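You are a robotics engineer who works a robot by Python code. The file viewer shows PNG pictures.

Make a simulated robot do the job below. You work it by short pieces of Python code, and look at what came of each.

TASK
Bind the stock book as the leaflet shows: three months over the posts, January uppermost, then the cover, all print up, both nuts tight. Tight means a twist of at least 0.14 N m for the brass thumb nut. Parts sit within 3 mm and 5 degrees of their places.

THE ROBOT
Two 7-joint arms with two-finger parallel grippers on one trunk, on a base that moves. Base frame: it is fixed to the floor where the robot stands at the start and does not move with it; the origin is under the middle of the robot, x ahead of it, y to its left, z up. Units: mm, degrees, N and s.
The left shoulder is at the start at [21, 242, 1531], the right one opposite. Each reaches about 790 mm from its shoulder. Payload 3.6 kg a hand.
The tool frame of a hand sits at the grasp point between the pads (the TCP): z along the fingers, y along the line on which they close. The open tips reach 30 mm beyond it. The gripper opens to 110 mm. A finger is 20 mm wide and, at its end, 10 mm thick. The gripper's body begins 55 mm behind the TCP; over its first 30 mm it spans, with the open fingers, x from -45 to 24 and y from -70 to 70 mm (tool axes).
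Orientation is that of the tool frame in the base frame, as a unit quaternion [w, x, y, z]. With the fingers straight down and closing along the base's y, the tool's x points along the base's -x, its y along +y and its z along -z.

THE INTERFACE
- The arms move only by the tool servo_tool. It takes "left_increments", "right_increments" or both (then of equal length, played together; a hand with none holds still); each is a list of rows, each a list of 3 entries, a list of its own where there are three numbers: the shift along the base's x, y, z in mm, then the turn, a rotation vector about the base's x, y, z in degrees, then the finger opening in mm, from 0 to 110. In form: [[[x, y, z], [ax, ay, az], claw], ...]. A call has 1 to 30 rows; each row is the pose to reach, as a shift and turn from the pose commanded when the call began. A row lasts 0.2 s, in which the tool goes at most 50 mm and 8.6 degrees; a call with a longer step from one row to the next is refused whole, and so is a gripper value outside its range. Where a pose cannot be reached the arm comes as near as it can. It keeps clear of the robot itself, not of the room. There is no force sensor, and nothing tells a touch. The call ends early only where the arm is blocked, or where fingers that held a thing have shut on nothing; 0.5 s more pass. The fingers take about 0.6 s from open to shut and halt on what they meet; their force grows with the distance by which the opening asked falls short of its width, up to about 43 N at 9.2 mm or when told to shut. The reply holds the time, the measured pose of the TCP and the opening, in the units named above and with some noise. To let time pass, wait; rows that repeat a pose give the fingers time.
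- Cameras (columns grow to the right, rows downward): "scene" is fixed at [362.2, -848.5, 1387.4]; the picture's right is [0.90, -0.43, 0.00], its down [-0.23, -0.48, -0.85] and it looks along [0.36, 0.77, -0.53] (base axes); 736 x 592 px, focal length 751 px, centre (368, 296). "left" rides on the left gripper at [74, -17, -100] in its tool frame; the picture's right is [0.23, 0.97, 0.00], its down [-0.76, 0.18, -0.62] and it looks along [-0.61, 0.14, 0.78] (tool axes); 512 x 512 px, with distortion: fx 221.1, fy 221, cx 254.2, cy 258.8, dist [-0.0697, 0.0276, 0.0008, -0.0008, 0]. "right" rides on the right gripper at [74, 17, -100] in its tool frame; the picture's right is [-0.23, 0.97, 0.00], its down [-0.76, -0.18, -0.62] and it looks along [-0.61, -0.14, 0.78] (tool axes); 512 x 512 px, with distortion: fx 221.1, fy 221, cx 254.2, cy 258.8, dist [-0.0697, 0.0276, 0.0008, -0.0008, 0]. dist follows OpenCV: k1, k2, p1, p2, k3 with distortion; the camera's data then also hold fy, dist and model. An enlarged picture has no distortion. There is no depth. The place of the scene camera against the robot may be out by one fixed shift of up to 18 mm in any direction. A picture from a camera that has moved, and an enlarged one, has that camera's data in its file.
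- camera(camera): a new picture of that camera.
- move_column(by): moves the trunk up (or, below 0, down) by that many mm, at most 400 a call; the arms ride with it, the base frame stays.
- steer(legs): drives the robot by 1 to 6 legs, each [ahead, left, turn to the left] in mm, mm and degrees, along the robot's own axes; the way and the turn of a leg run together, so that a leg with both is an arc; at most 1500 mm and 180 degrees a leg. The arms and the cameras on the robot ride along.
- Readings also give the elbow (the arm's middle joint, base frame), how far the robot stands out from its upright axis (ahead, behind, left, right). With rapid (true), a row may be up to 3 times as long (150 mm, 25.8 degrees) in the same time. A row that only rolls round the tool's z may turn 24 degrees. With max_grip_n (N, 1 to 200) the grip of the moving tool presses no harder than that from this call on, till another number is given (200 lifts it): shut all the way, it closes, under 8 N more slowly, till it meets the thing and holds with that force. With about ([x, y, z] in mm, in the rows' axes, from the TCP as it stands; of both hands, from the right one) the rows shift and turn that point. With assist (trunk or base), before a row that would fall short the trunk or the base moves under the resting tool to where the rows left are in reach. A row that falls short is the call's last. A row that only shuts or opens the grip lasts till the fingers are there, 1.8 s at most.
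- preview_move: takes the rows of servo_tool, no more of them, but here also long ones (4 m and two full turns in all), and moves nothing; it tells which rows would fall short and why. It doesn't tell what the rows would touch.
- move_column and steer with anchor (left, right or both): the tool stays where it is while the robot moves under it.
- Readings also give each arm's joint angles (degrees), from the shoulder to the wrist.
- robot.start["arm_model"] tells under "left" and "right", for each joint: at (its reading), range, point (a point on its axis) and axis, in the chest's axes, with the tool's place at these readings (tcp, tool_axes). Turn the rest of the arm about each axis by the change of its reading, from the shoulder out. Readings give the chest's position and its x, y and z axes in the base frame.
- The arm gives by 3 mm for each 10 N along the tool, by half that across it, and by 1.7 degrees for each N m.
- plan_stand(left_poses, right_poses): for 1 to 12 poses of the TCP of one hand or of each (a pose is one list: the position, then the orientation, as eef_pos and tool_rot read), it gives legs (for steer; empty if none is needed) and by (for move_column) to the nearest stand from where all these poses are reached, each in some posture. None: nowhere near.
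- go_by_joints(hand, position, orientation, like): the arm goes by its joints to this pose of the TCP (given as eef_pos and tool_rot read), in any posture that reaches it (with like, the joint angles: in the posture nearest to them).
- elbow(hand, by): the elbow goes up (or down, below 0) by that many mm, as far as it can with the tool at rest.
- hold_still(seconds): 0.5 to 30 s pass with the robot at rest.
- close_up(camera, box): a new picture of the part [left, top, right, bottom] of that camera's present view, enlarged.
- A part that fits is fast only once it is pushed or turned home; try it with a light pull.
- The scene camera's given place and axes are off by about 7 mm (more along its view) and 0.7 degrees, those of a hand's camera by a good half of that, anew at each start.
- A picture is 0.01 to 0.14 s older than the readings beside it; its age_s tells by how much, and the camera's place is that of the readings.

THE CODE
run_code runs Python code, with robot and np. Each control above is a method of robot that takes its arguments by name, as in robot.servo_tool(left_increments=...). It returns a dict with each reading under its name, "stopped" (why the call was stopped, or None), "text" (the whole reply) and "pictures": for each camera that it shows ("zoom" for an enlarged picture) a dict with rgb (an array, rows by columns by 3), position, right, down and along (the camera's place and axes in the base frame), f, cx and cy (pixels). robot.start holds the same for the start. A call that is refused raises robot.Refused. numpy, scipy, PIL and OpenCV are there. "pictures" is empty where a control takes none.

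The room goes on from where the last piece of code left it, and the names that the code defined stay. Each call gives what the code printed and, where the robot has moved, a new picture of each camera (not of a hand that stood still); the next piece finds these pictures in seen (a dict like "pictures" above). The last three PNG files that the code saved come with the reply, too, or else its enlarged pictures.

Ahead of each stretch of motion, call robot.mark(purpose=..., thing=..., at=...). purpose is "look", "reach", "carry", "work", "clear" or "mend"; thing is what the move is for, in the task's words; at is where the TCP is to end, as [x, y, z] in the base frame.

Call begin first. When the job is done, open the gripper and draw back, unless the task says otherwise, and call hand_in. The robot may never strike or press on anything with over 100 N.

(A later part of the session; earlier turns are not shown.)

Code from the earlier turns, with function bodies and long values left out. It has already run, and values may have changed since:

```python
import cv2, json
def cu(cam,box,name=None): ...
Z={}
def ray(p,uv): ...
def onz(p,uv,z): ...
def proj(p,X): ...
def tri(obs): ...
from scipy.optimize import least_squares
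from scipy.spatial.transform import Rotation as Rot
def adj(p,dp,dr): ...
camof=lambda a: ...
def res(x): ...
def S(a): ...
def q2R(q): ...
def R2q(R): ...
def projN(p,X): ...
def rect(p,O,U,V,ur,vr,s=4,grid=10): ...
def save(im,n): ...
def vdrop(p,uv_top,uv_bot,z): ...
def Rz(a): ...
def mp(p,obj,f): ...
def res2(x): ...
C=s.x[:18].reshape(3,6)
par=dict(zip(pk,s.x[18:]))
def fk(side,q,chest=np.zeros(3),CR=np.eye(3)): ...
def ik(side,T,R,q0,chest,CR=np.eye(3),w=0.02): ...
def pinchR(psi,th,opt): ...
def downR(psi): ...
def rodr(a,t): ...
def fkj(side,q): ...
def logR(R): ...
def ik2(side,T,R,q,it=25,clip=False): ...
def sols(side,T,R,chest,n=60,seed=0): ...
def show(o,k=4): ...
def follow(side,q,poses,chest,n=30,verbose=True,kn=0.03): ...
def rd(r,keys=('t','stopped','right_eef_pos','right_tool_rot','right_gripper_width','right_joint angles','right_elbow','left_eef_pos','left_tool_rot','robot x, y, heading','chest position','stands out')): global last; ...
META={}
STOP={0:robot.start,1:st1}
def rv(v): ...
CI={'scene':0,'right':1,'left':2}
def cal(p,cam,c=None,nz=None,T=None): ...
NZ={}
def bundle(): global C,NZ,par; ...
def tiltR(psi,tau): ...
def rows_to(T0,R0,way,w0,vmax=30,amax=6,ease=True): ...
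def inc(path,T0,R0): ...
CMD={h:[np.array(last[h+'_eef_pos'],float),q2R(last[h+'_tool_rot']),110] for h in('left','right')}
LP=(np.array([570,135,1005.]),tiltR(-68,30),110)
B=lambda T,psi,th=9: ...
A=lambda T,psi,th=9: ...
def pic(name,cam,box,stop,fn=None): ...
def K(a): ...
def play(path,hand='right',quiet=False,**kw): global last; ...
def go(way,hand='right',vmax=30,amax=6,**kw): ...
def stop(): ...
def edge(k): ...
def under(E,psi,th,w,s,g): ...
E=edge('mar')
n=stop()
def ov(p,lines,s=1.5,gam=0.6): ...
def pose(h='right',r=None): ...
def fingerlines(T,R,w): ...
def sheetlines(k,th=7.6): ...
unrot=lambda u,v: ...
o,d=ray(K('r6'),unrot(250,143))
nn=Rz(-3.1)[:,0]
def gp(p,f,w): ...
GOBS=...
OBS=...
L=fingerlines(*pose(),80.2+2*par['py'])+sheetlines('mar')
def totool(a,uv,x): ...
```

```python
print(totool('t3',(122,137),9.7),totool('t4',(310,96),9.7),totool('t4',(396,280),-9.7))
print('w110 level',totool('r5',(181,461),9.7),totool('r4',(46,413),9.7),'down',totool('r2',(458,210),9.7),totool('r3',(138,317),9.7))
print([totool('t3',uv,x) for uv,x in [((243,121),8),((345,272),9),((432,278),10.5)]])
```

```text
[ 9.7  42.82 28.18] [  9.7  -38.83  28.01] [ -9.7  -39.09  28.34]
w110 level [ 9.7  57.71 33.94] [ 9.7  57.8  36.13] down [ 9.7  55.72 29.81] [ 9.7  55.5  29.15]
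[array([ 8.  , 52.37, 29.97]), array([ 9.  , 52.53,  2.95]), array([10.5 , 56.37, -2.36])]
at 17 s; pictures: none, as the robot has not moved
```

```python
ims=[]
for a in ['r2','r4','r5','r7']:
    m=META[a];T,R=pose('right',STOP[m[1]]);p=Z[a];print(a,m,R.T@(p['position']-T),(R.T@p['along']).round(4).tolist(),(R.T@p['right']).round(4).tolist(),p['f'],p['cx'],p['cy'])
    ims.append(rect(cal(p,'right'),T+R[:,0]*9.7,R[:,1],R[:,2],(35,75),(0,45),7))
save(np.hstack(ims),'a.png')
```

```text
r2 ('right', 1) [  73.2    15.7  -100.11] [-0.6087, -0.1424, 0.7806] [-0.2279, 0.9737, -0.0002] 733.4 192.5 423.9
r4 ('right', 3) [ 75.58  16.19 -99.52] [-0.608, -0.1427, 0.7811] [-0.2283, 0.9736, 0.0] 536.7 -148.7 570.5
r5 ('right', 4) [ 74.02  17.02 -98.54] [-0.6066, -0.1435, 0.7819] [-0.2281, 0.9736, 0.0017] 547.5 -18.1 620.8
r7 ('right', 5) [  73.08   18.14 -101.51] [-0.6076, -0.1438, 0.7811] [-0.23, 0.9732, 0.0003] 593.4 70.7 616.5
at 17 s; pictures: a.png
```

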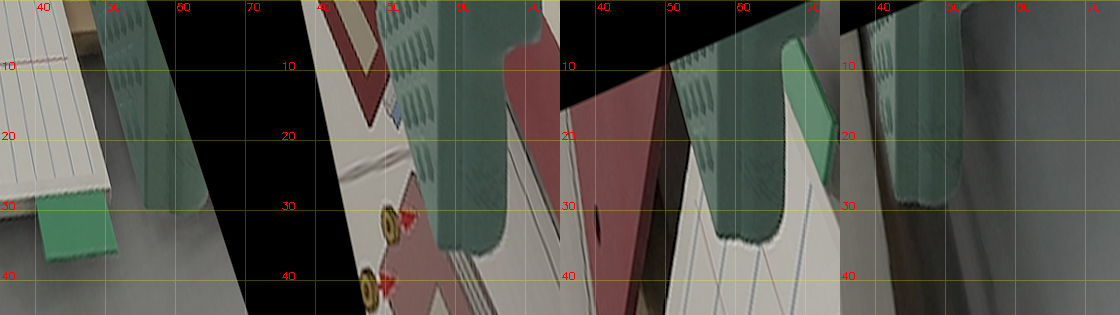

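```python
MOUNT={}
for h,sg in(('right',1),('left',-1)):
    Bs=[q2R(STOP[m[1]][h+'_tool_rot']).T@np.c_[Z[a]['right'],Z[a]['down'],Z[a]['along']] for a,m in META.items() if m[0]==h]
    MOUNT[h]=(np.array([74,17*sg,-100.]),Rot.from_matrix(Bs).mean().as_matrix())
def meanpose(h,n):
    T,R=pose(h,STOP[n]);Ts=[T];Rs=[R];cs=[]
    for a,m in META.items():
        if m==(h,n):
            p=Z[a];Rs.append(np.c_[p['right'],p['down'],p['along']]@MOUNT[h][1].T);cs.append(p['position']);break
    R=Rot.from_matrix(Rs).mean().as_matrix()
    return np.mean(Ts+[c-R@MOUNT[h][0] for c in cs],0),R
def camat(p,h,T,R,c):
    q=dict(p);j=CI[h];B=R@MOUNT[h][1];q['position']=T+R@MOUNT[h][0]+B@c[j,:3];q['right'],q['down'],q['along']=(B@rv(c[j,3:])).T;return q
def tp(h,n):
    T,R=meanpose(h,n);z=NZ.get((h,n),np.zeros(6));return T+z[:3],rv(z[3:])@R
def K(a):
    m=META[a];return cal(Z[a],'scene') if m[0]=='scene' else camat(Z[a],m[0],*tp(*m),C)
def bundle():
    global C,par,NZ
    pk=list(par);nk=sorted({META[o[0]] for o in OBS+GOBS if META[o[0]][0]!='scene'}|{(o[1],META[o[0]][1]) for o in GOBS})
    n0=18+len(pk);MP={k:meanpose(*k) for k in nk}
    def res(x):
        c=x[:18].reshape(3,6);p=dict(zip(pk,x[18:n0]));r=[];Q={}
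        PS={k:(MP[k][0]+z[:3],rv(z[3:])@MP[k][1]) for k,z in zip(nk,x[n0:].reshape(-1,6))}
        def cam(a):
            if a not in Q:
                m=META[a];Q[a]=cal(Z[a],'scene',c) if m[0]=='scene' else camat(Z[a],m[0],*PS[m],c)
            return Q[a]
        for a,o,f,uv in OBS: r+=list((proj(cam(a),mp(p,o,f))-uv)/((max(0.8,Z[a]['f']/900) if META[a][0]!='scene' else Z[a]['f']/2500)*(1.6 if f in('nl','nr','fl','fr') else 1)))
        for a,h,f,uv in GOBS:
            T,R=PS[(h,META[a][1])];X=T+R@gp(p,f,round(STOP[META[a][1]][h+'_gripper_width']))
            r+=list((proj(cam(a),X)-uv)/(1 if f[0] in 'sl' else 3))
        r+=list(c[0,:3]/11)+list(c[0,3:]/0.5)+list(c[1:,:3].ravel()/2.5)+list(c[1:,3:].ravel()/0.3)+list((x[n0:].reshape(-1,6)/[.45,.45,.45,.07,.07,.07]).ravel())
        return np.array(r)
    s=least_squares(res,np.r_[C.ravel(),list(par.values()),np.concatenate([NZ.get(k,np.zeros(6)) for k in nk])],loss='soft_l1',f_scale=2,max_nfev=12)
    C=s.x[:18].reshape(3,6);par=dict(zip(pk,s.x[18:n0]));NZ=dict(zip(nk,s.x[n0:].reshape(-1,6)))
    sd=np.sqrt(np.diag(np.linalg.pinv(s.jac.T@s.jac)))
    print(C,s.cost);print(sd[:18]);print(' '.join(f'{k}={v:.1f}({e:.1f})' for (k,v),e in zip(par.items(),sd[18:])))
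    for k in NZ: print(k,NZ[k],tp(*k)[0])
    r=res(s.x)
    for i,o in enumerate(OBS+GOBS):
        if np.abs(r[2*i:2*i+2]).max()>2.2: print(o,r[2*i:2*i+2])
GOBS+=[('h6','right','s0',(324.5,183.5)),('h6','right','s1',(313,258.5)),('h6','right','s2',(285,435)),('h6','right','s3',(274,504)),('h6','right','led',(200.5,388.5)),('t3','right','c+',(122,137)),('t4','right','c-',(310,96)),('t4','right','d-',(396,280))]
OBS+=[('r7','mar','hr',(65.5,266)),('r7','mar','hl',(96,415)),('r7','jan','hl',(26,78)),('r7','mar','nr',(154,250)),('r7','mar','fr',(50,212)),('r7','jan','nl',(134,92))]
Z['r8']=seen['right'];META['r8']=('right',5);OBS.append(('r8','nB','',(410.5,127.5)))
bundle()
T,R=tp('right',5);print('pad tip',T+R@gp(par,'tip+',80))
```

```text
[[11.42  6.03 -8.26  0.08  0.18  0.18]
 [ 2.94  2.09 -4.04  0.3  -0.22 -0.13]
 [-1.26 -0.09 -2.1  -0.12 -0.54 -0.13]] 69.79647041710368
[0.73 0.84 0.64 0.04 0.05 0.05 0.14 0.2  0.33 0.06 0.05 0.05 0.17 0.24
 0.38 0.05 0.05 0.07]
zm=820.9(0.4) zc=816.6(0.5) zb=802.5(0.4) hp=36.1(0.3) zn=811.1(0.4) Wm=109.8(0.2) Lm=174.0(0.3) em=15.9(0.3) Wc=113.3(0.3) Lc=174.9(0.5) ec=17.6(0.3) Lb=190.6(0.3) hs=70.1(0.2) jan_x=885.7(0.6) jan_y=-408.0(0.4) jan_a=-3.2(0.1) mar_x=892.9(0.5) mar_y=-273.7(0.4) mar_a=-3.1(0.1) feb_x=907.3(0.6) feb_y=-5.9(0.5) feb_a=-3.1(0.2) cov_x=900.3(0.6) cov_y=-140.0(0.5) cov_a=-3.2(0.1) base_x=638.7(0.3) base_y=-74.5(0.3) base_a=85.0(0.1) nA_x=599.1(0.4) nA_y=-359.4(0.4) nB_x=633.2(0.4) nB_y=-319.3(0.3) sx=23.5(0.2) sy1=25.3(0.1) sy2=46.1(0.1) sz=-64.4(0.3) lx=24.9(0.3) ly=6.5(0.2) lz=-88.6(0.3) px=9.7(0.1) py=0.9(0.1)
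('left', 0) [ 0.05 -0.17 -0.22  0.03  0.03  0.01] [ 401.21   90.06 1113.23]
('left', 1) [ 0.15 -0.36 -0.35  0.05  0.03 -0.04] [ 562.42   90.13 1112.52]
('left', 3) [-0.03 -0.02 -0.07 -0.01  0.03 -0.02] [ 568.11  135.22 1007.7 ]
('left', 4) [-0.12 -0.01  0.23 -0.02  0.02 -0.  ] [ 567.71  134.55 1006.84]
('left', 5) [-0.03  0.09 -0.03 -0.02 -0.01  0.  ] [ 567.99  134.63 1006.07]
('right', 0) [ 0.01 -0.1   0.12 -0.   -0.03 -0.03] [ 427.67 -330.07 1141.94]
('right', 1) [-0.28  0.08  0.03  0.03  0.01  0.04] [ 589.24 -330.26 1141.69]
('right', 2) [ 0.56 -0.06  0.55 -0.    0.01  0.01] [ 654.96 -261.06 1265.25]
('right', 3) [-0.42 -0.04 -0.29 -0.   -0.02 -0.  ] [ 655.34 -259.35 1034.37]
('right', 4) [-0.57  0.77  0.52  0.02  0.01  0.  ] [ 655.67 -260.23  924.62]
('right', 5) [ 0.83 -0.02 -0.39  0.01 -0.05 -0.01] [ 690.34 -262.93  857.49]
('l3', 'base', 'tr', (347, 187.5)) [-0.14  2.32]
('t1', 'right', 'd+', (117, 329)) [-0.87 -3.6 ]
pad tip [ 713.96 -264.31  812.6 ]
at 17 s; pictures: none, as the robot has not moved
```

```python
ZU=813.2
T0,R0,_=CMD['right'];Tin=T0+R0[:,2]*22.5+[0,0,-0.2];print(Tin,under(edge('mar'),-3.1,8.5,80,17,0)[0])
go([(Tin,R0,80)],vmax=8)
n=stop()
pic('h7','scene',[370,360,490,450],n);pic('r9','right',[270,130,390,250],n)
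L=fingerlines(*tp('right',n),80+2*par['py'])+sheetlines('mar')
save(ov(K('h7'),L,1),'a.png');save(np.ascontiguousarray(np.rot90(ov(K('r9'),L),-1)),'b.png')
```

```text
[ 712.21 -264.08  854.85] [ 712.21 -264.04  854.68]
t 18.7 rows 4 stopped None pos [712.5, -264.0, 856.2] dT [0.29 0.08 1.35] dR [-0.06  0.05 -0.06] w 80.2 q [5.2, 16.4, -12.8, 102.4, -31.9, -26.9, -28.6] elbow [243.5, -325.2, 883.9] chest [212.8, 0.5, 1190.8]
at 19 s; pictures: scene, right, a.png, b.png
```

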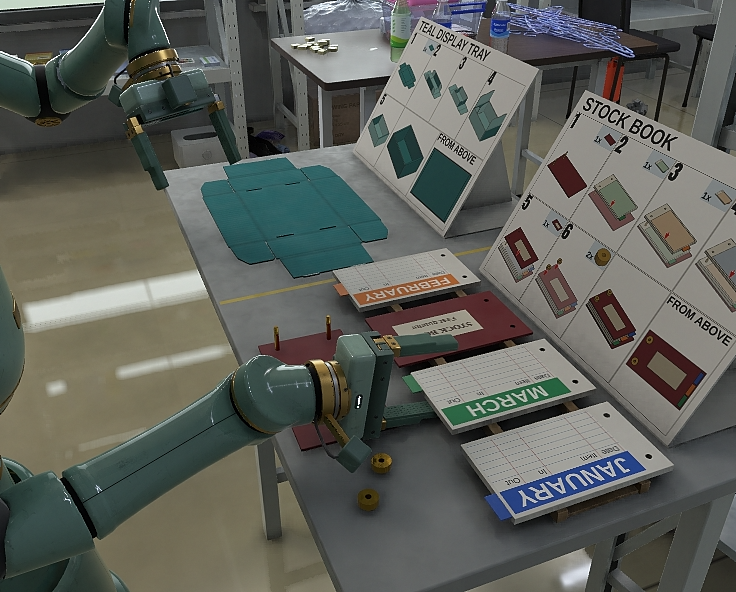

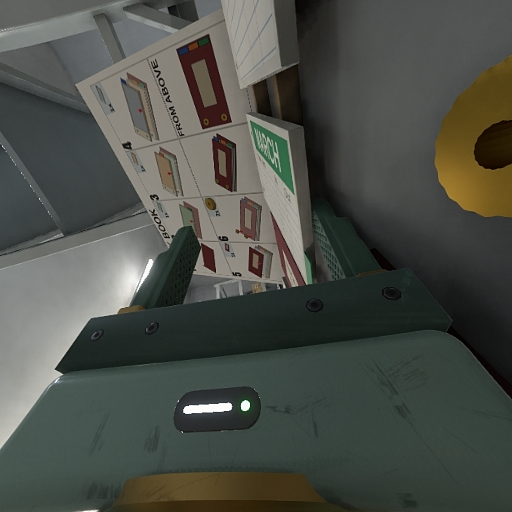

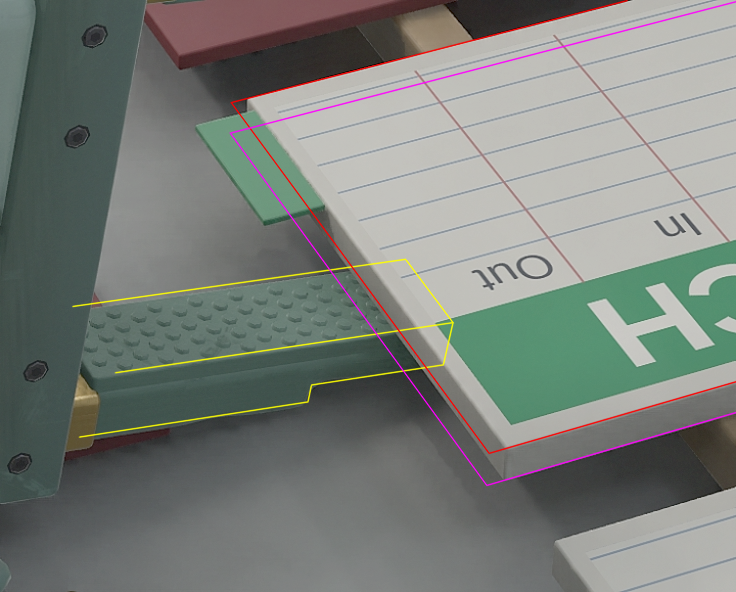

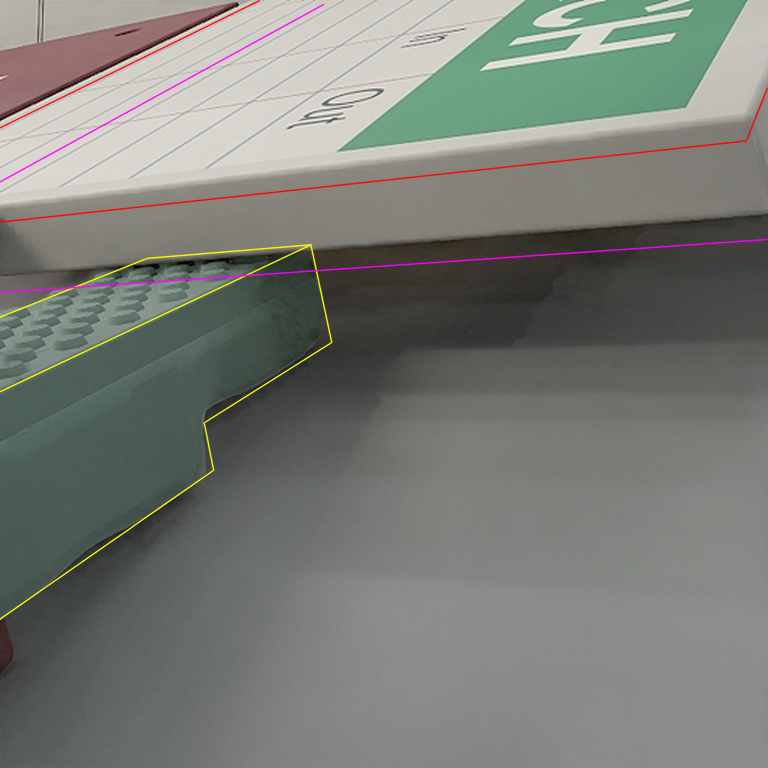

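```python
print(meanpose('right',n)[0])
def closepath(T0,psi,th0,w0,s,thick,d,N=8,a1=None):
    R0=pinchR(psi,th0,'A');E0=T0+R0@[0,w0/2,30-s];f=Rz(psi)[:,0];Pv=E0+d*f
    a1=a1 or np.degrees(np.arcsin(((w0-thick)/2-0.5)/d));out=[]
    for i in range(1,N+1):
        u=i/N;a=np.radians(a1*u);w=w0+(thick-w0)*u;R=pinchR(psi,th0+(a1-th0)*u,'A')
        out.append((Pv-d*np.cos(a)*f+[0,0,d*np.sin(a)]-R@[0,w/2,30-s],R,w if i<N else 0))
    return out+[out[-1]],a1
cp,a1=closepath(CMD['right'][0]+[0,0,1.0],-3.1,8.5,80,14,7.7,151,N=7);print(a1,[c[0] for c in cp])
play(cp)
robot.mark(purpose='carry',thing='March',at=[622,-262,880])
n=stop()
pic('h8','scene',[330,320,610,470],n,'a.png')
```

```text
[ 711.78 -264.04  855.59]
13.656043342989976 [array([ 712.01, -264.07,  856.01]), array([ 711.86, -264.06,  856.19]), array([ 711.74, -264.05,  856.37]), array([ 711.68, -264.05,  856.55]), array([ 711.66, -264.05,  856.74]), array([ 711.69, -264.05,  856.92]), array([ 711.75, -264.05,  857.09]), array([ 711.75, -264.05,  857.09])]
t 20.3 rows 8 stopped None pos [711.5, -263.4, 858.1] dT [-0.25  0.65  1.01] dR [ 0.05 -0.33 -0.25] w 7.4 q [6.9, 20.6, -16.1, 105.2, -19.9, -36.2, -30.8] elbow [254.5, -344.5, 892.9] chest [212.6, 0.5, 1190.9]
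at 20 s; pictures: scene, right, a.png
```

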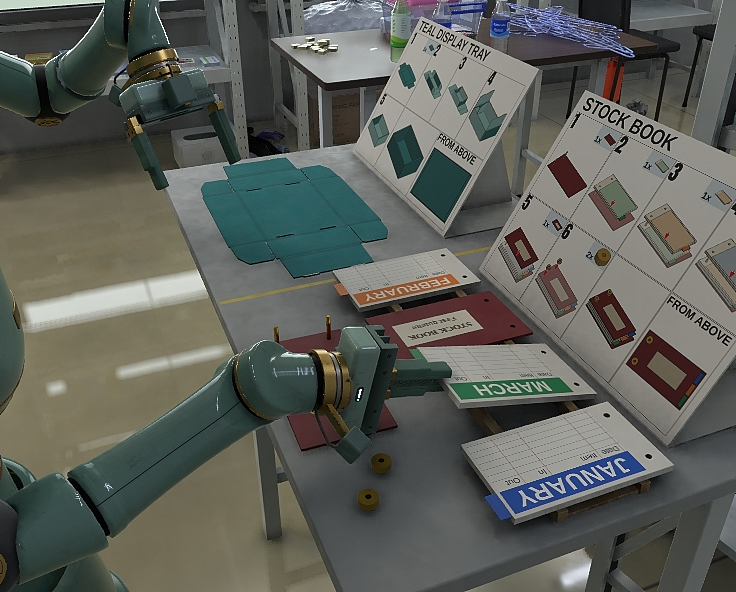

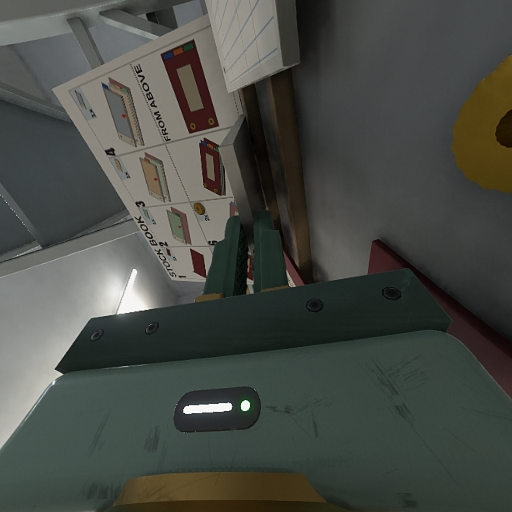

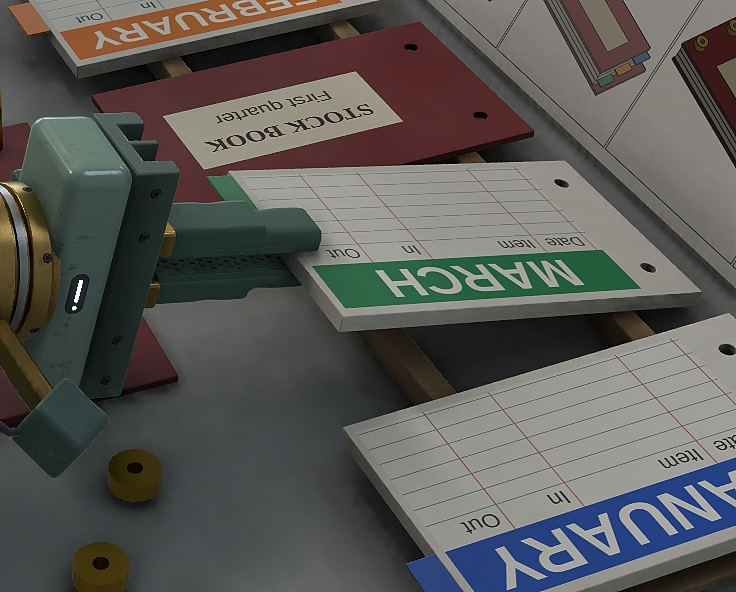

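```python
def inhand(a,uv,y):
    T,R=tp('right',META[a][1]);o,d=ray(K(a),uv);o=R.T@(o-T);d=R.T@d;return o+d*(y-o[1])/d[1]
Z['r10']=seen['right'];META['r10']=('right',n)
H=[inhand('h8',uv,-3.8) for uv in[(561.5,183.5),(648,268),(229,171),(343,317)]];print(np.array(H),np.linalg.norm(H[0]-H[1]))
PT=[mp(par,'base','tl'),mp(par,'base','tr')];PM=(PT[0]+PT[1])/2;print(PT)
Hb=(H[0]+H[1])/2;Hb[1]=3.8
Rp=pinchR(85,6,'A');Tp=PM+[0,0,12]-Rp@Hb;print(Tp)
T0=CMD['right'][0]
way=[(T0+[-8,0,22],pinchR(-3.1,8,'A'),0),(T0+[-22,0,28],pinchR(8,7,'A'),0),(Tp+[12,0,6],pinchR(72,6,'A'),0),(Tp,Rp,0)]
path=rows_to(*CMD['right'][:2],way,0,20,5.5);print(len(path))
pv=robot.preview_move(right_increments=inc(path,*CMD['right'][:2]))['text'];print(pv)
if pv.startswith('every'):
    robot.mark(purpose='carry',thing='March',at=(Tp-[0,0,15]).round(1).tolist())
    play(path);n=stop()
    pic('h9','scene',[245,280,365,376],n,'a.png');pic('l5','left',[195,175,275,255],n,'b.png')
```

```text
[[-33.49  -3.8  190.8 ]
 [ 36.34  -3.8  191.15]
 [-53.23  -3.8   18.08]
 [ 56.28  -3.8   18.1 ]] 69.82767277111496
[array([603.79, -71.38, 838.59]), array([673.59, -77.52, 838.59])]
[ 620.75 -263.14  874.33]
22
every row is in reach
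t 25.3 rows 22 stopped None pos [620.7, -262.1, 874.4] dT [-0.05  1.04  0.07] dR [-0.08  0.15  0.04] w 7.5 q [36.5, 53.9, -50.1, 72.9, -51.3, 85.3, -46.4] elbow [342.6, -483.4, 1018.5] chest [212.8, 0.2, 1190.8]
at 25 s; pictures: scene, right, a.png, b.png
```

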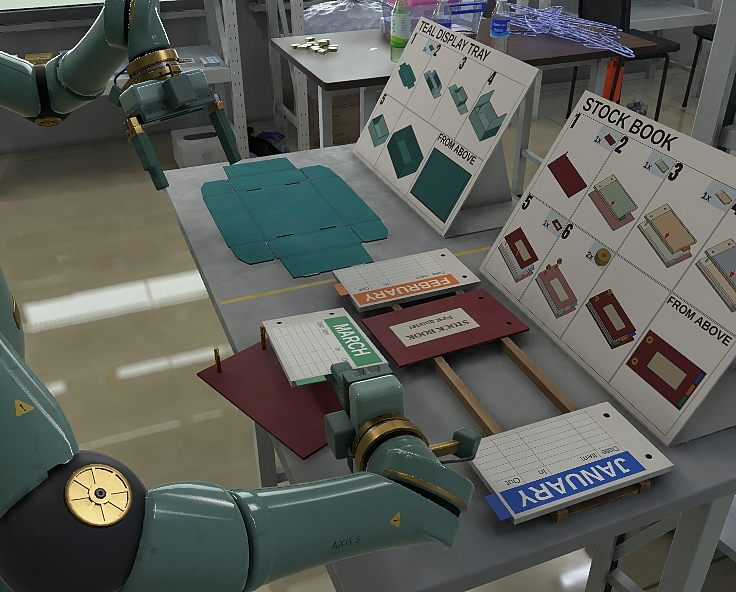

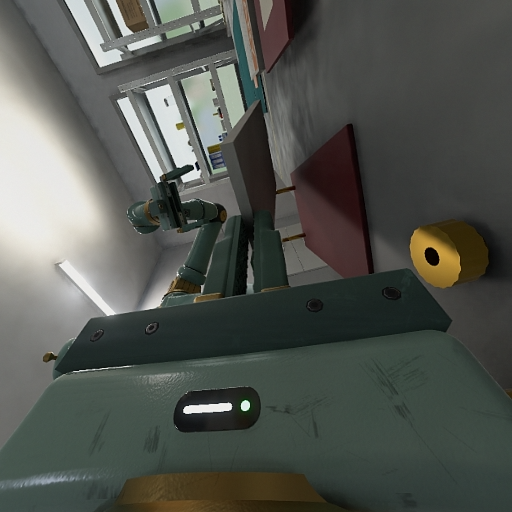

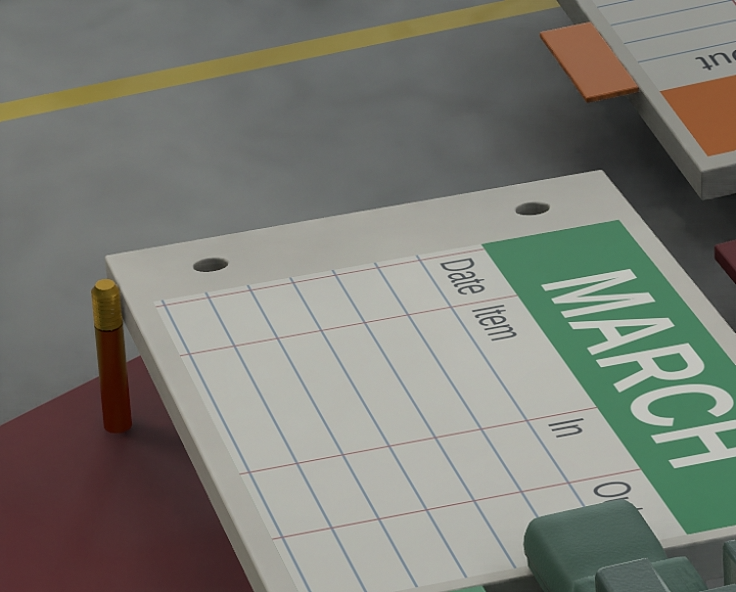

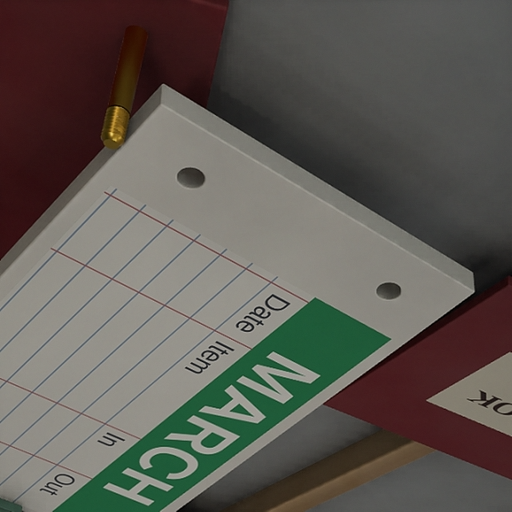

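```python
for a,b in [((210.5,264.5),(190.5,177)),((532,208.5),(389,290.5))]:
    X,e=tri([(K('h9'),a),(K('l5'),b)]);T,R=tp('right',n);print(X,e,R.T@(X-T))
print('post2',tri([(K('h9'),(105,285)),(K('l5'),(112,146))]))
pic('h10','scene',[180,290,420,480],n,'a.png')
p=pic('r11','right',[200,90,330,260],n);save(np.ascontiguousarray(np.rot90(ov(p,[],1.5),-1)),'b.png')
pic('h11','scene',[345,265,545,390],n,'c.png')
```

```text
[611.68 -63.09 837.46] [0.2, 0.2] [-26.1   15.84 200.3 ]
[681.27 -72.44 837.58] [0.3, 0.3] [ 44.04  15.89 196.98]
post2 (array([588.99, -62.88, 838.98]), [0.6, 0.6])
at 25 s; pictures: a.png, b.png, c.png
```

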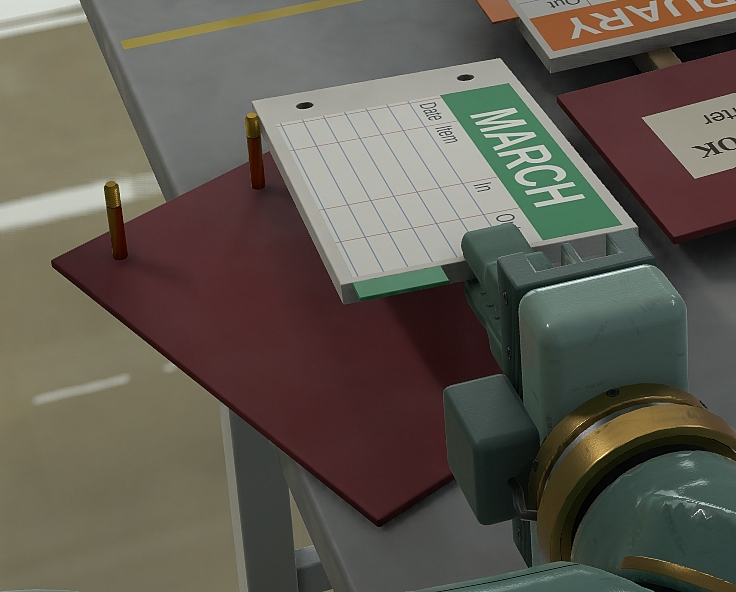

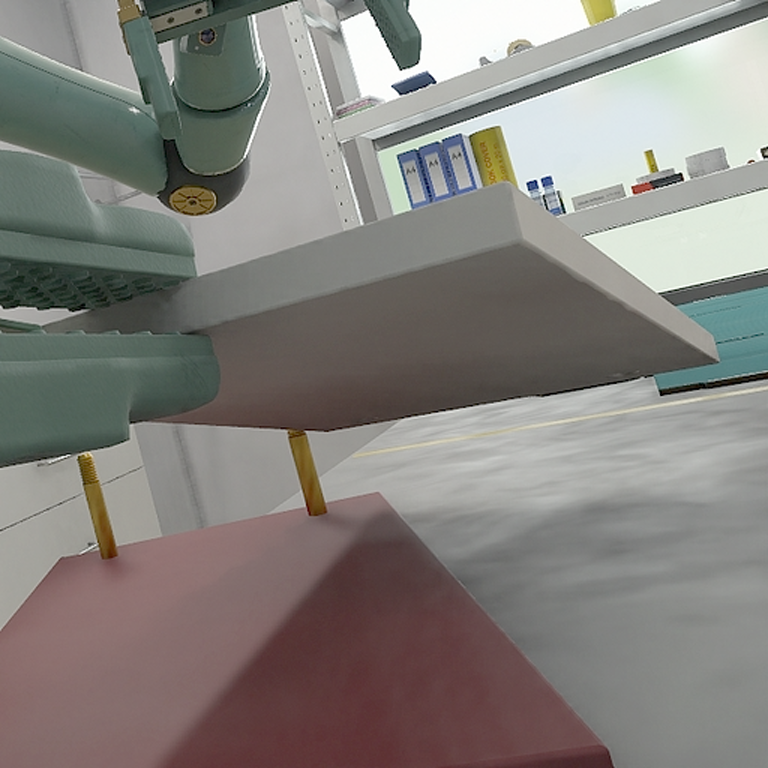

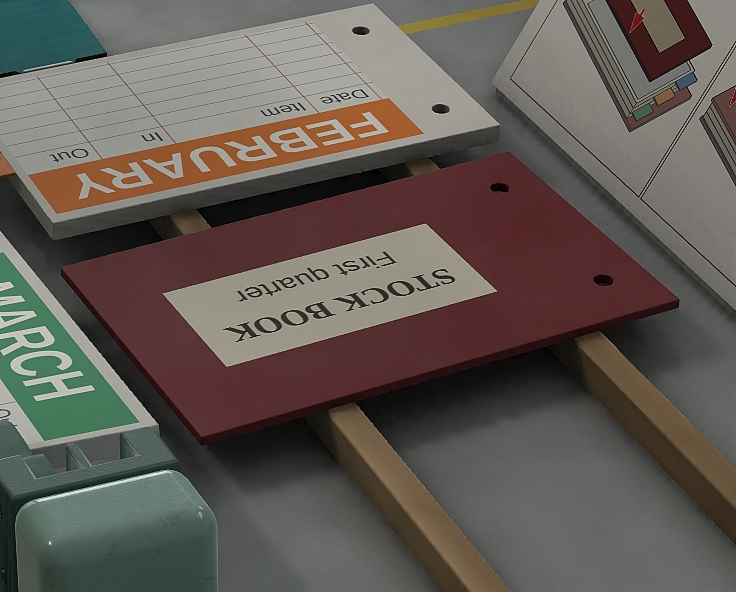

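```python
def fit2d(obj,obs):
    def f(x):
        p=dict(par);p[obj+'_x'],p[obj+'_y'],p[obj+'_a']=x
        return np.concatenate([(proj(K(a),mp(p,obj,ft))-uv) for a,ft,uv in obs])
    s=least_squares(f,[par[obj+'_x'],par[obj+'_y'],par[obj+'_a']]);print(obj,s.x,'was',np.array([par[obj+'_x'],par[obj+'_y'],par[obj+'_a']]),'res',s.fun.round(1));return s.x
now=dict(par)
def setnow(obj,x): now[obj+'_x'],now[obj+'_y'],now[obj+'_a']=x
setnow('cov',fit2d('cov',[('h11','hl',(499.5,187.5)),('h11','hr',(603.5,279.5)),('h11','nl',(61,271)),('h11','nr',(202,438)),('h11','fr',(679,301)),('h11','fl',(509,152))]))
setnow('feb',fit2d('feb',[('h11','hl',(360.5,30.5)),('h11','hr',(440.5,108.5)),('h11','nr',(54,225)),('h11','fr',(500,125))]))
setnow('base',fit2d('base',[('h10','tl',(111,184.5)),('h10','tr',(252,116)),('h10','fl',(51,262)),('h10','nl',(381,521))]))
print([mp(now,'base',f) for f in ['nl','nr','fr','fl','tl','tr']],np.mean([mp(now,'base',f) for f in ['nl','nr','fr','fl']],0))
print([mp(now,'cov',f)-mp(par,'cov',f) for f in ['nl','nr','fr','fl']])
print('table edge',[onz(K('h10'),uv,797) for uv in[(85,0),(178,198),(280,452),(345,572)]])
for a,b in [((256,100),None)]:pass
pic('l6','left',[130,130,330,300],n,'a.png')
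print(robot.camera(camera='scene')['text'])
pic('h12','scene',[245,280,365,376],n,'b.png')
```

```text
cov [ 897.98 -131.79   -0.11] was [ 900.28 -139.96   -3.15] res [ 0.2  1.2  0.1  1.5  0.3 -2.   0.5  0.7 -0.3 -1.3 -0.9  0. ]
feb [906.98  -6.33  -2.87] was [907.34  -5.94  -3.1 ] res [-0.4  0.3  0.1  0.4 -0.2 -0.3  0.5 -0.5]
base [555.08 -74.23 108.94] was [638.69 -74.45  84.97] res [-0.   0.7 -0.6  0.3  0.6 -1.1  0.1  0.1]
[array([ 563.35, -272.91,  802.51]), array([ 670.54, -236.12,  802.51]), array([602.97, -39.23, 802.51]), array([495.78, -76.02, 802.51]), array([521.94, -85.61, 838.59]), array([588.22, -62.86, 838.59])] [ 583.16 -156.07  802.51]
[array([-5.58, -1.03,  0.  ]), array([ 0.44, -1.2 ,  0.  ]), array([0.73, 9.02, 0.  ]), array([-5.29,  9.19,  0.  ])]
table edge [array([563.47, 128.34, 797.  ]), array([556.73, -48.81, 797.  ]), array([ 544.42, -217.99,  797.  ]), array([ 544.97, -285.3 ,  797.  ])]
taken
at 25 s; pictures: a.png, b.png
```

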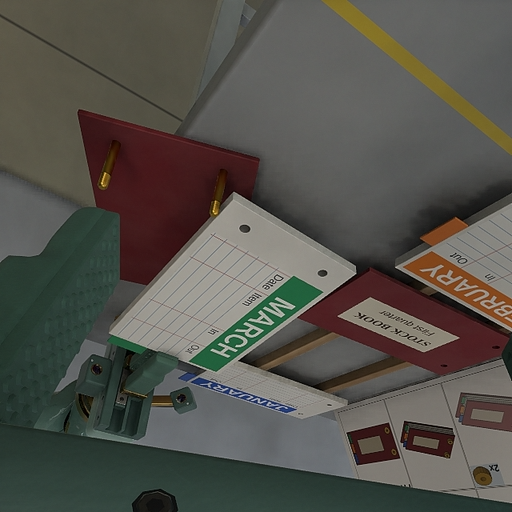

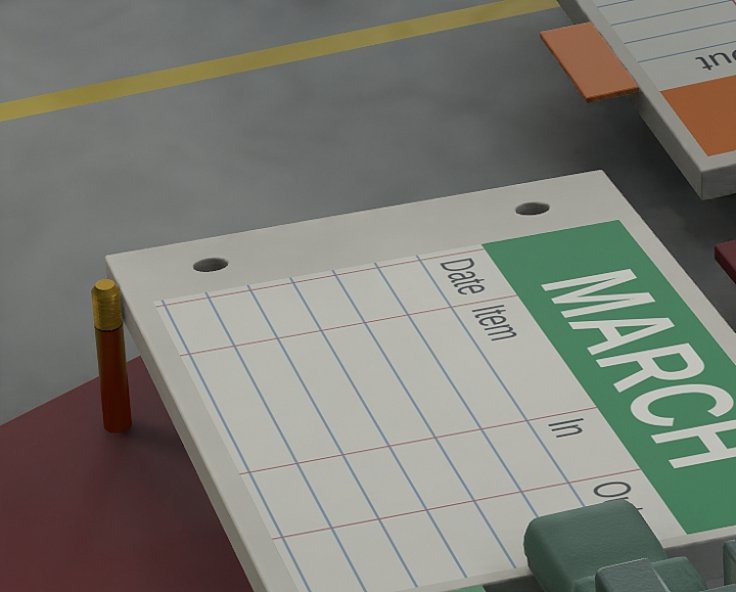

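```python
def toolcam(a): return camat(Z[a],'right',np.zeros(3),np.eye(3),C)
def ontool(a,uv,ax,val):
    o,d=ray(toolcam(a),uv);return o+d*(val-o[ax])/d[ax]
Z['r12']=seen['right'];META['r12']=('right',n)
ims=[cv2.resize((255*(np.rot90(Z[a]['rgb'][90:300,200:310],-1)/255.)**0.5).astype(np.uint8),None,fx=4,fy=4,interpolation=cv2.INTER_CUBIC) for a in['r10','r12']]
save(np.vstack(ims),'a.png')
u2=lambda u,v:unrot(u/1.5,v/1.5)
print('near bottom edge',[ontool('r11',u2(*uv),1,3.5) for uv in[(522,242),(300,303),(200,331)]])
print('near top edge',[ontool('r11',u2(*uv),1,-4.2) for uv in[(508,180),(300,244),(200,277)]])
T,R=tp('right',n)
for nm,o in [('nl',[(K('h10'),(341,286)),(K('l6'),(108,341))]),('nr',[(K('h10'),(637,226)),(K('r11'),u2(508,180))])]:
    X,e=tri(o);print(nm,X,e,R.T@(X-T))
pic('h13','scene',[300,345,400,420],n,'b.png')
qa=np.array(STOP[n-1]['right_joint angles']);CR=np.array(last['chest axes']).T;CH=np.array(last['chest position'])
q=qa.copy()
for T,R,w in path:
    q,e,P=ik2('right',CR.T@(T-CH),CR.T@R,q);print(np.round(q),round(e,1),np.round(CR@P[3]+CH))
```

```text
near bottom edge [array([54.71,  3.5 , 24.05]), array([25.62,  3.5 , 26.73]), array([ 8.66,  3.5 , 28.89])]
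near top edge [array([55.  , -4.2 , 23.87]), array([28.2 , -4.2 , 24.77]), array([11.41, -4.2 , 27.05])]
nl [ 569.31 -234.32  879.22] [2.2, 2.2] [-53.7   -7.44  22.9 ]
nr [ 677.59 -244.    875.51] [0.1, 0.1] [55.02 -4.   23.09]
[  6.  20. -15. 106. -22. -35. -30.] 0.2 [ 247. -343.  892.]
[  5.  19. -14. 107. -26. -32. -30.] 0.0 [ 241. -338.  890.]
[  4.  22. -14. 109. -26. -30. -30.] 0.0 [ 237. -349.  894.]
[  3.  26. -15. 109. -23. -26. -30.] 0.0 [ 234. -369.  902.]
[  3.  30. -16. 110. -22. -22. -30.] 0.0 [ 232. -390.  912.]
[  2.  34. -17. 110. -20. -18. -30.] 0.0 [ 233. -410.  924.]
[  3.  38. -18. 109. -19. -12. -30.] 0.0 [ 235. -428.  937.]
[  3.  42. -20. 108. -19.  -6. -30.] 0.0 [ 238. -445.  950.]
[  4.  46. -21. 106. -19.   1. -31.] 0.0 [ 243. -459.  963.]
[  6.  49. -23. 104. -20.   8. -31.] 0.0 [ 249. -471.  976.]
[  8.  52. -26. 102. -21.  15. -32.] 0.0 [ 256. -480.  987.]
[ 10.  55. -28. 100. -23.  23. -33.] 0.0 [ 264. -488.  997.]
[ 13.  56. -31.  97. -25.  31. -34.] 0.0 [ 272. -492. 1005.]
[ 16.  57. -34.  94. -28.  38. -35.] 0.0 [ 281. -495. 1011.]
[ 19.  58. -37.  91. -31.  46. -36.] 0.0 [ 290. -496. 1015.]
[ 23.  58. -40.  88. -34.  53. -37.] 0.0 [ 299. -496. 1018.]
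[ 26.  58. -42.  85. -37.  60. -38.] 0.0 [ 307. -494. 1019.]
[ 28.  57. -44.  82. -41.  66. -40.] 0.0 [ 316. -492. 1020.]
[ 31.  56. -46.  79. -44.  72. -42.] 0.0 [ 324. -489. 1020.]
[ 33.  55. -48.  77. -46.  77. -44.] 0.0 [ 332. -486. 1019.]
[ 35.  55. -49.  74. -49.  82. -46.] 0.0 [ 339. -483. 1019.]
[ 37.  54. -51.  72. -51.  86. -47.] 0.0 [ 345. -480. 1019.]
at 25 s; pictures: a.png, b.png
```

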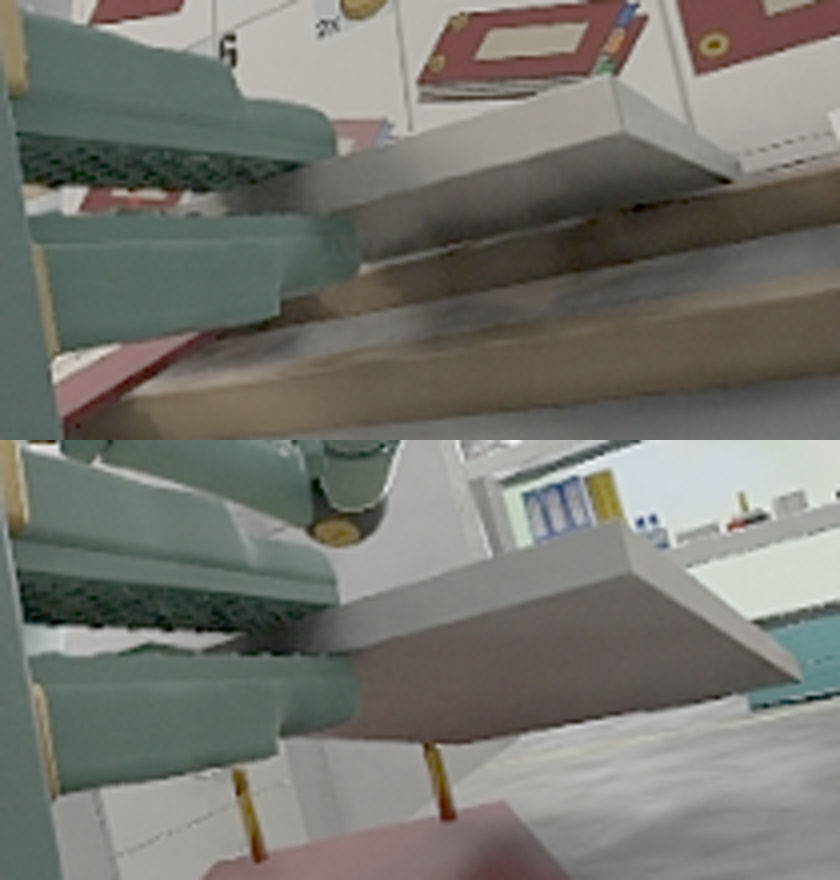

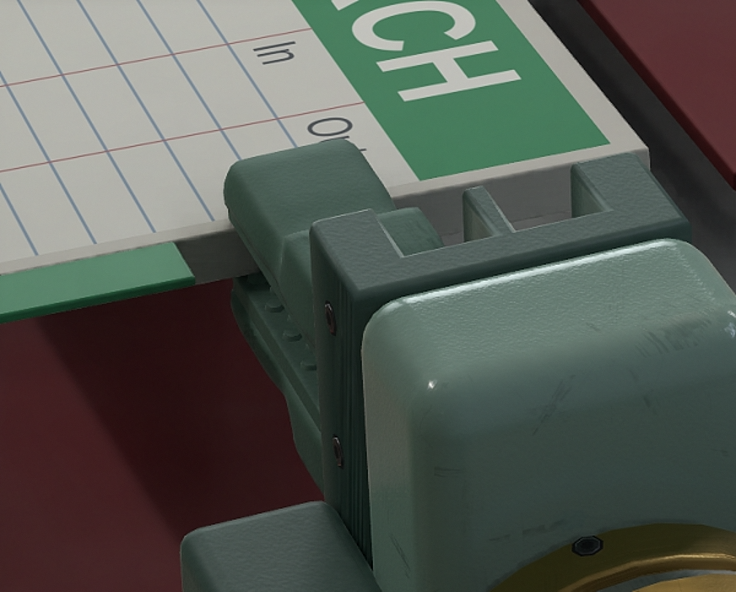

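```python
def smooth(way,N,hand='right',wt=None):
    """C1 path through the waypoints with a soft start and stop"""
    from scipy.interpolate import PchipInterpolator as PI
    T0,R0,w0=CMD[hand];V=[np.r_[T0,0,0,0,w0]]+[np.r_[T,np.degrees(Rot.from_matrix(R@R0.T).as_rotvec()),w] for T,R,w in way];V=np.array(V)
    d=np.array(wt) if wt is not None else np.maximum(np.linalg.norm(np.diff(V[:,:6],axis=0)*[1,1,1,3.5,3.5,3.5],axis=1),1e-3)
    s=np.r_[0,np.cumsum(d)]/np.sum(d);f=PI(s,V);u=np.arange(1,N+1)/N;u=0.15*u+0.85*(3*u*u-2*u**3)
    return [(v[:3],rv(v[3:6])@R0,float(np.clip(v[6],0,110))) for v in f(u)]
robot.mark(purpose='mend',thing='March, back to the rails for a deeper grip',at=[700,-264,856])
T0=CMD['right'][0]
play(smooth([(T0+[3,0,0],pinchR(83.5,6,'A'),0),(T0+[6,0,6],pinchR(81,2,'A'),0)],6))
n=stop()
pic('h14','scene',[255,270,375,366],n,'a.png');pic('l7','left',[200,185,280,265],n,'b.png')
p=pic('r13','right',[200,90,330,260],n);save(np.ascontiguousarray(np.rot90(ov(p,[],1.5),-1)),'c.png')
```

```text
t 27.4 rows 6 stopped None pos [627.5, -263.3, 881.6] dT [ 0.75 -0.16  1.27] dR [-0.14 -0.31  0.08] w 7.5 q [33.5, 53.3, -47.0, 73.4, -46.6, 83.0, -47.5] elbow [339.7, -479.8, 1010.4] chest [212.9, 0.3, 1190.8]
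at 27 s; pictures: scene, right, a.png, b.png, c.png
```

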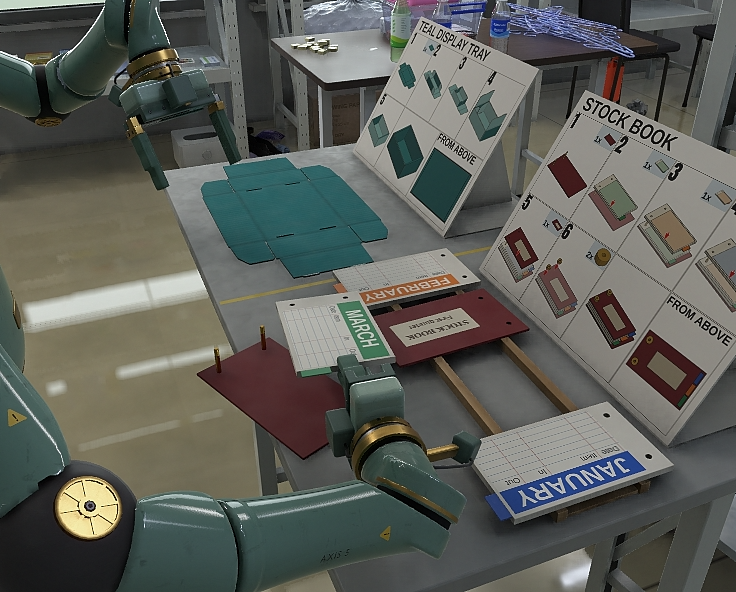

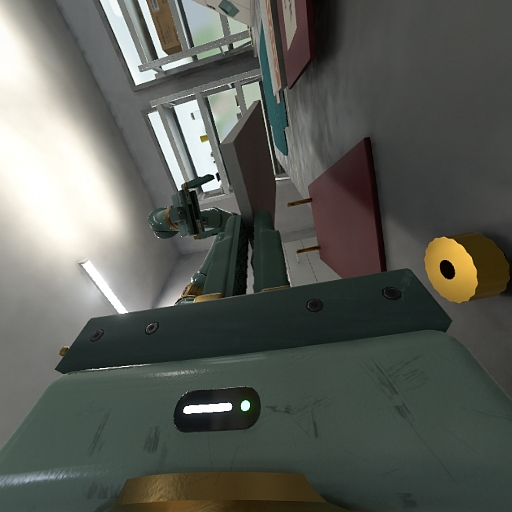

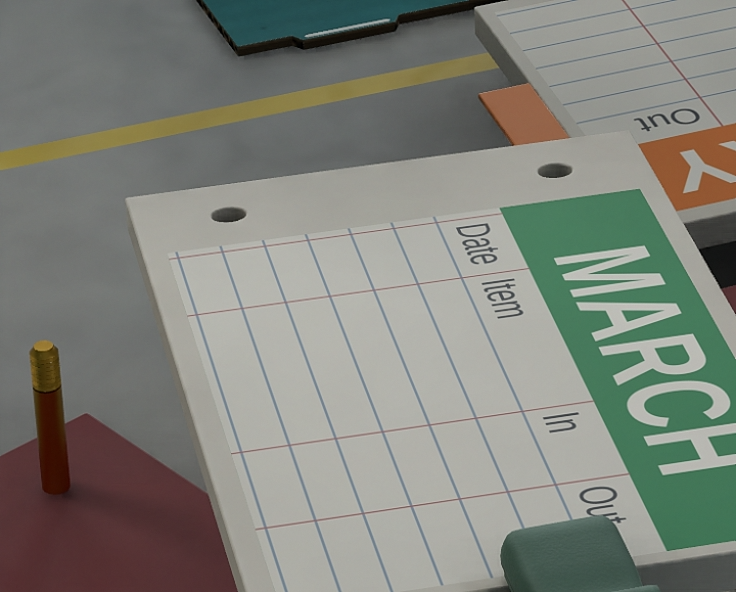

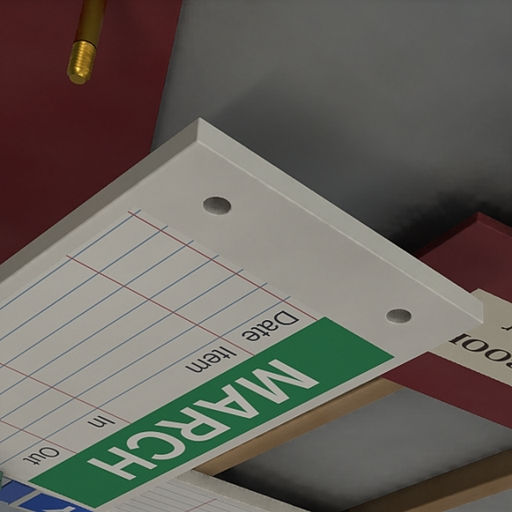

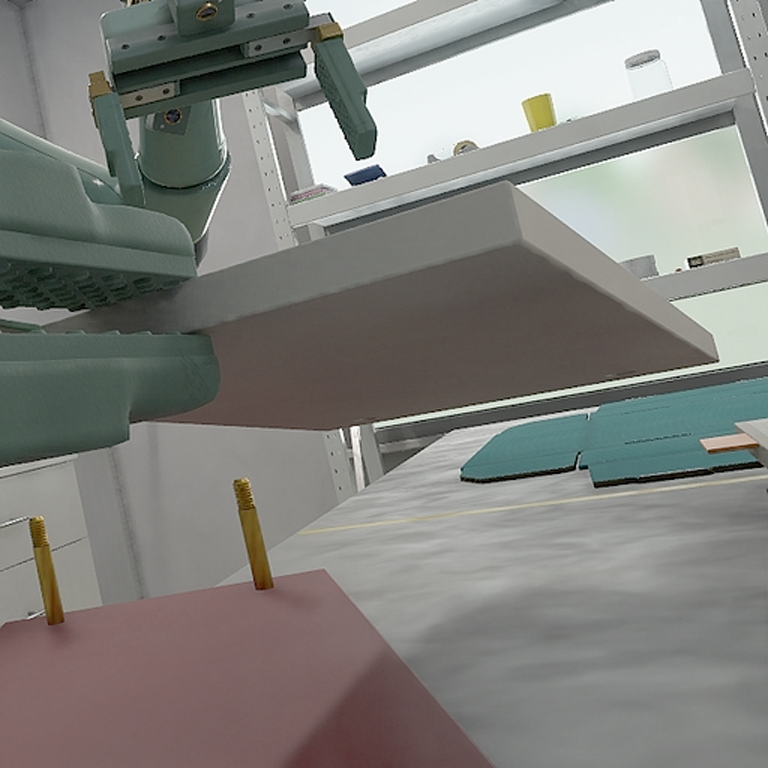

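```python
CMD['left']=[np.array([568.0,134.8,1006.8]),LP[1],110]
def play2(pl,pr,**kw):
    global last
    r=robot.servo_tool(left_increments=inc(pl,*CMD['left'][:2]),right_increments=inc(pr,*CMD['right'][:2]),**kw);last=r
    for h,p in(('left',pl),('right',pr)):
        CMD[h]=[np.array(p[-1][0],float),p[-1][1],p[-1][2]]
        print(h,r[h+'_eef_pos'],'dT',np.array(r[h+'_eef_pos'])-CMD[h][0],'dR',np.degrees(logR(q2R(r[h+'_tool_rot'])@CMD[h][1].T)),'w',r[h+'_gripper_width'],r[h+'_joint angles'])
    print('t',r['t'],'stopped',r['stopped'],r['chest position'])
    if r['stopped']:print(r['text'])
P1=mp(now,'base','tl');P1[2]=825
RL=tiltR(-56,30);TL=P1-RL[:,2]*15
pl=smooth([(TL-RL[:,2]*60,RL,32),(TL-RL[:,2]*25,RL,32),(TL,RL,32)],14,'left',wt=[170,45,35])
pr=smooth([(CMD['right'][0]+[2,0,1],pinchR(66,1.5,'A'),0)],14)
print(max(np.linalg.norm(a[0]-b[0]) for a,b in zip(pl,pl[1:])))
pv=robot.preview_move(left_increments=inc(pl,*CMD['left'][:2]),right_increments=inc(pr,*CMD['right'][:2]))['text'];print(pv)
if pv.startswith('every'):
    robot.mark(purpose='mend',thing='back board with the posts',at=TL.round(1).tolist())
    play2(pl,pr);n=stop()
    pic('h15','scene',[160,280,320,410],n,'a.png')
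```

```text
34.46779814915615
every row is in reach
left [519.5, -80.6, 837.1] dT [ 1.76 -1.21 -0.89] dR [ 0.07 -0.16 -0.32] w 33.2 [39.0, 10.3, -70.0, 111.9, 53.0, -99.0, 52.6]
right [628.4, -263.0, 882.7] dT [-0.35  0.14  1.37] dR [ 0.03  0.09 -0.26] w 7.5 [20.4, 56.5, -38.0, 86.0, -33.0, 59.7, -43.2]
t 30.7 stopped None [212.3, -0.0, 1189.9]
at 31 s; pictures: scene, right, left, a.png
```

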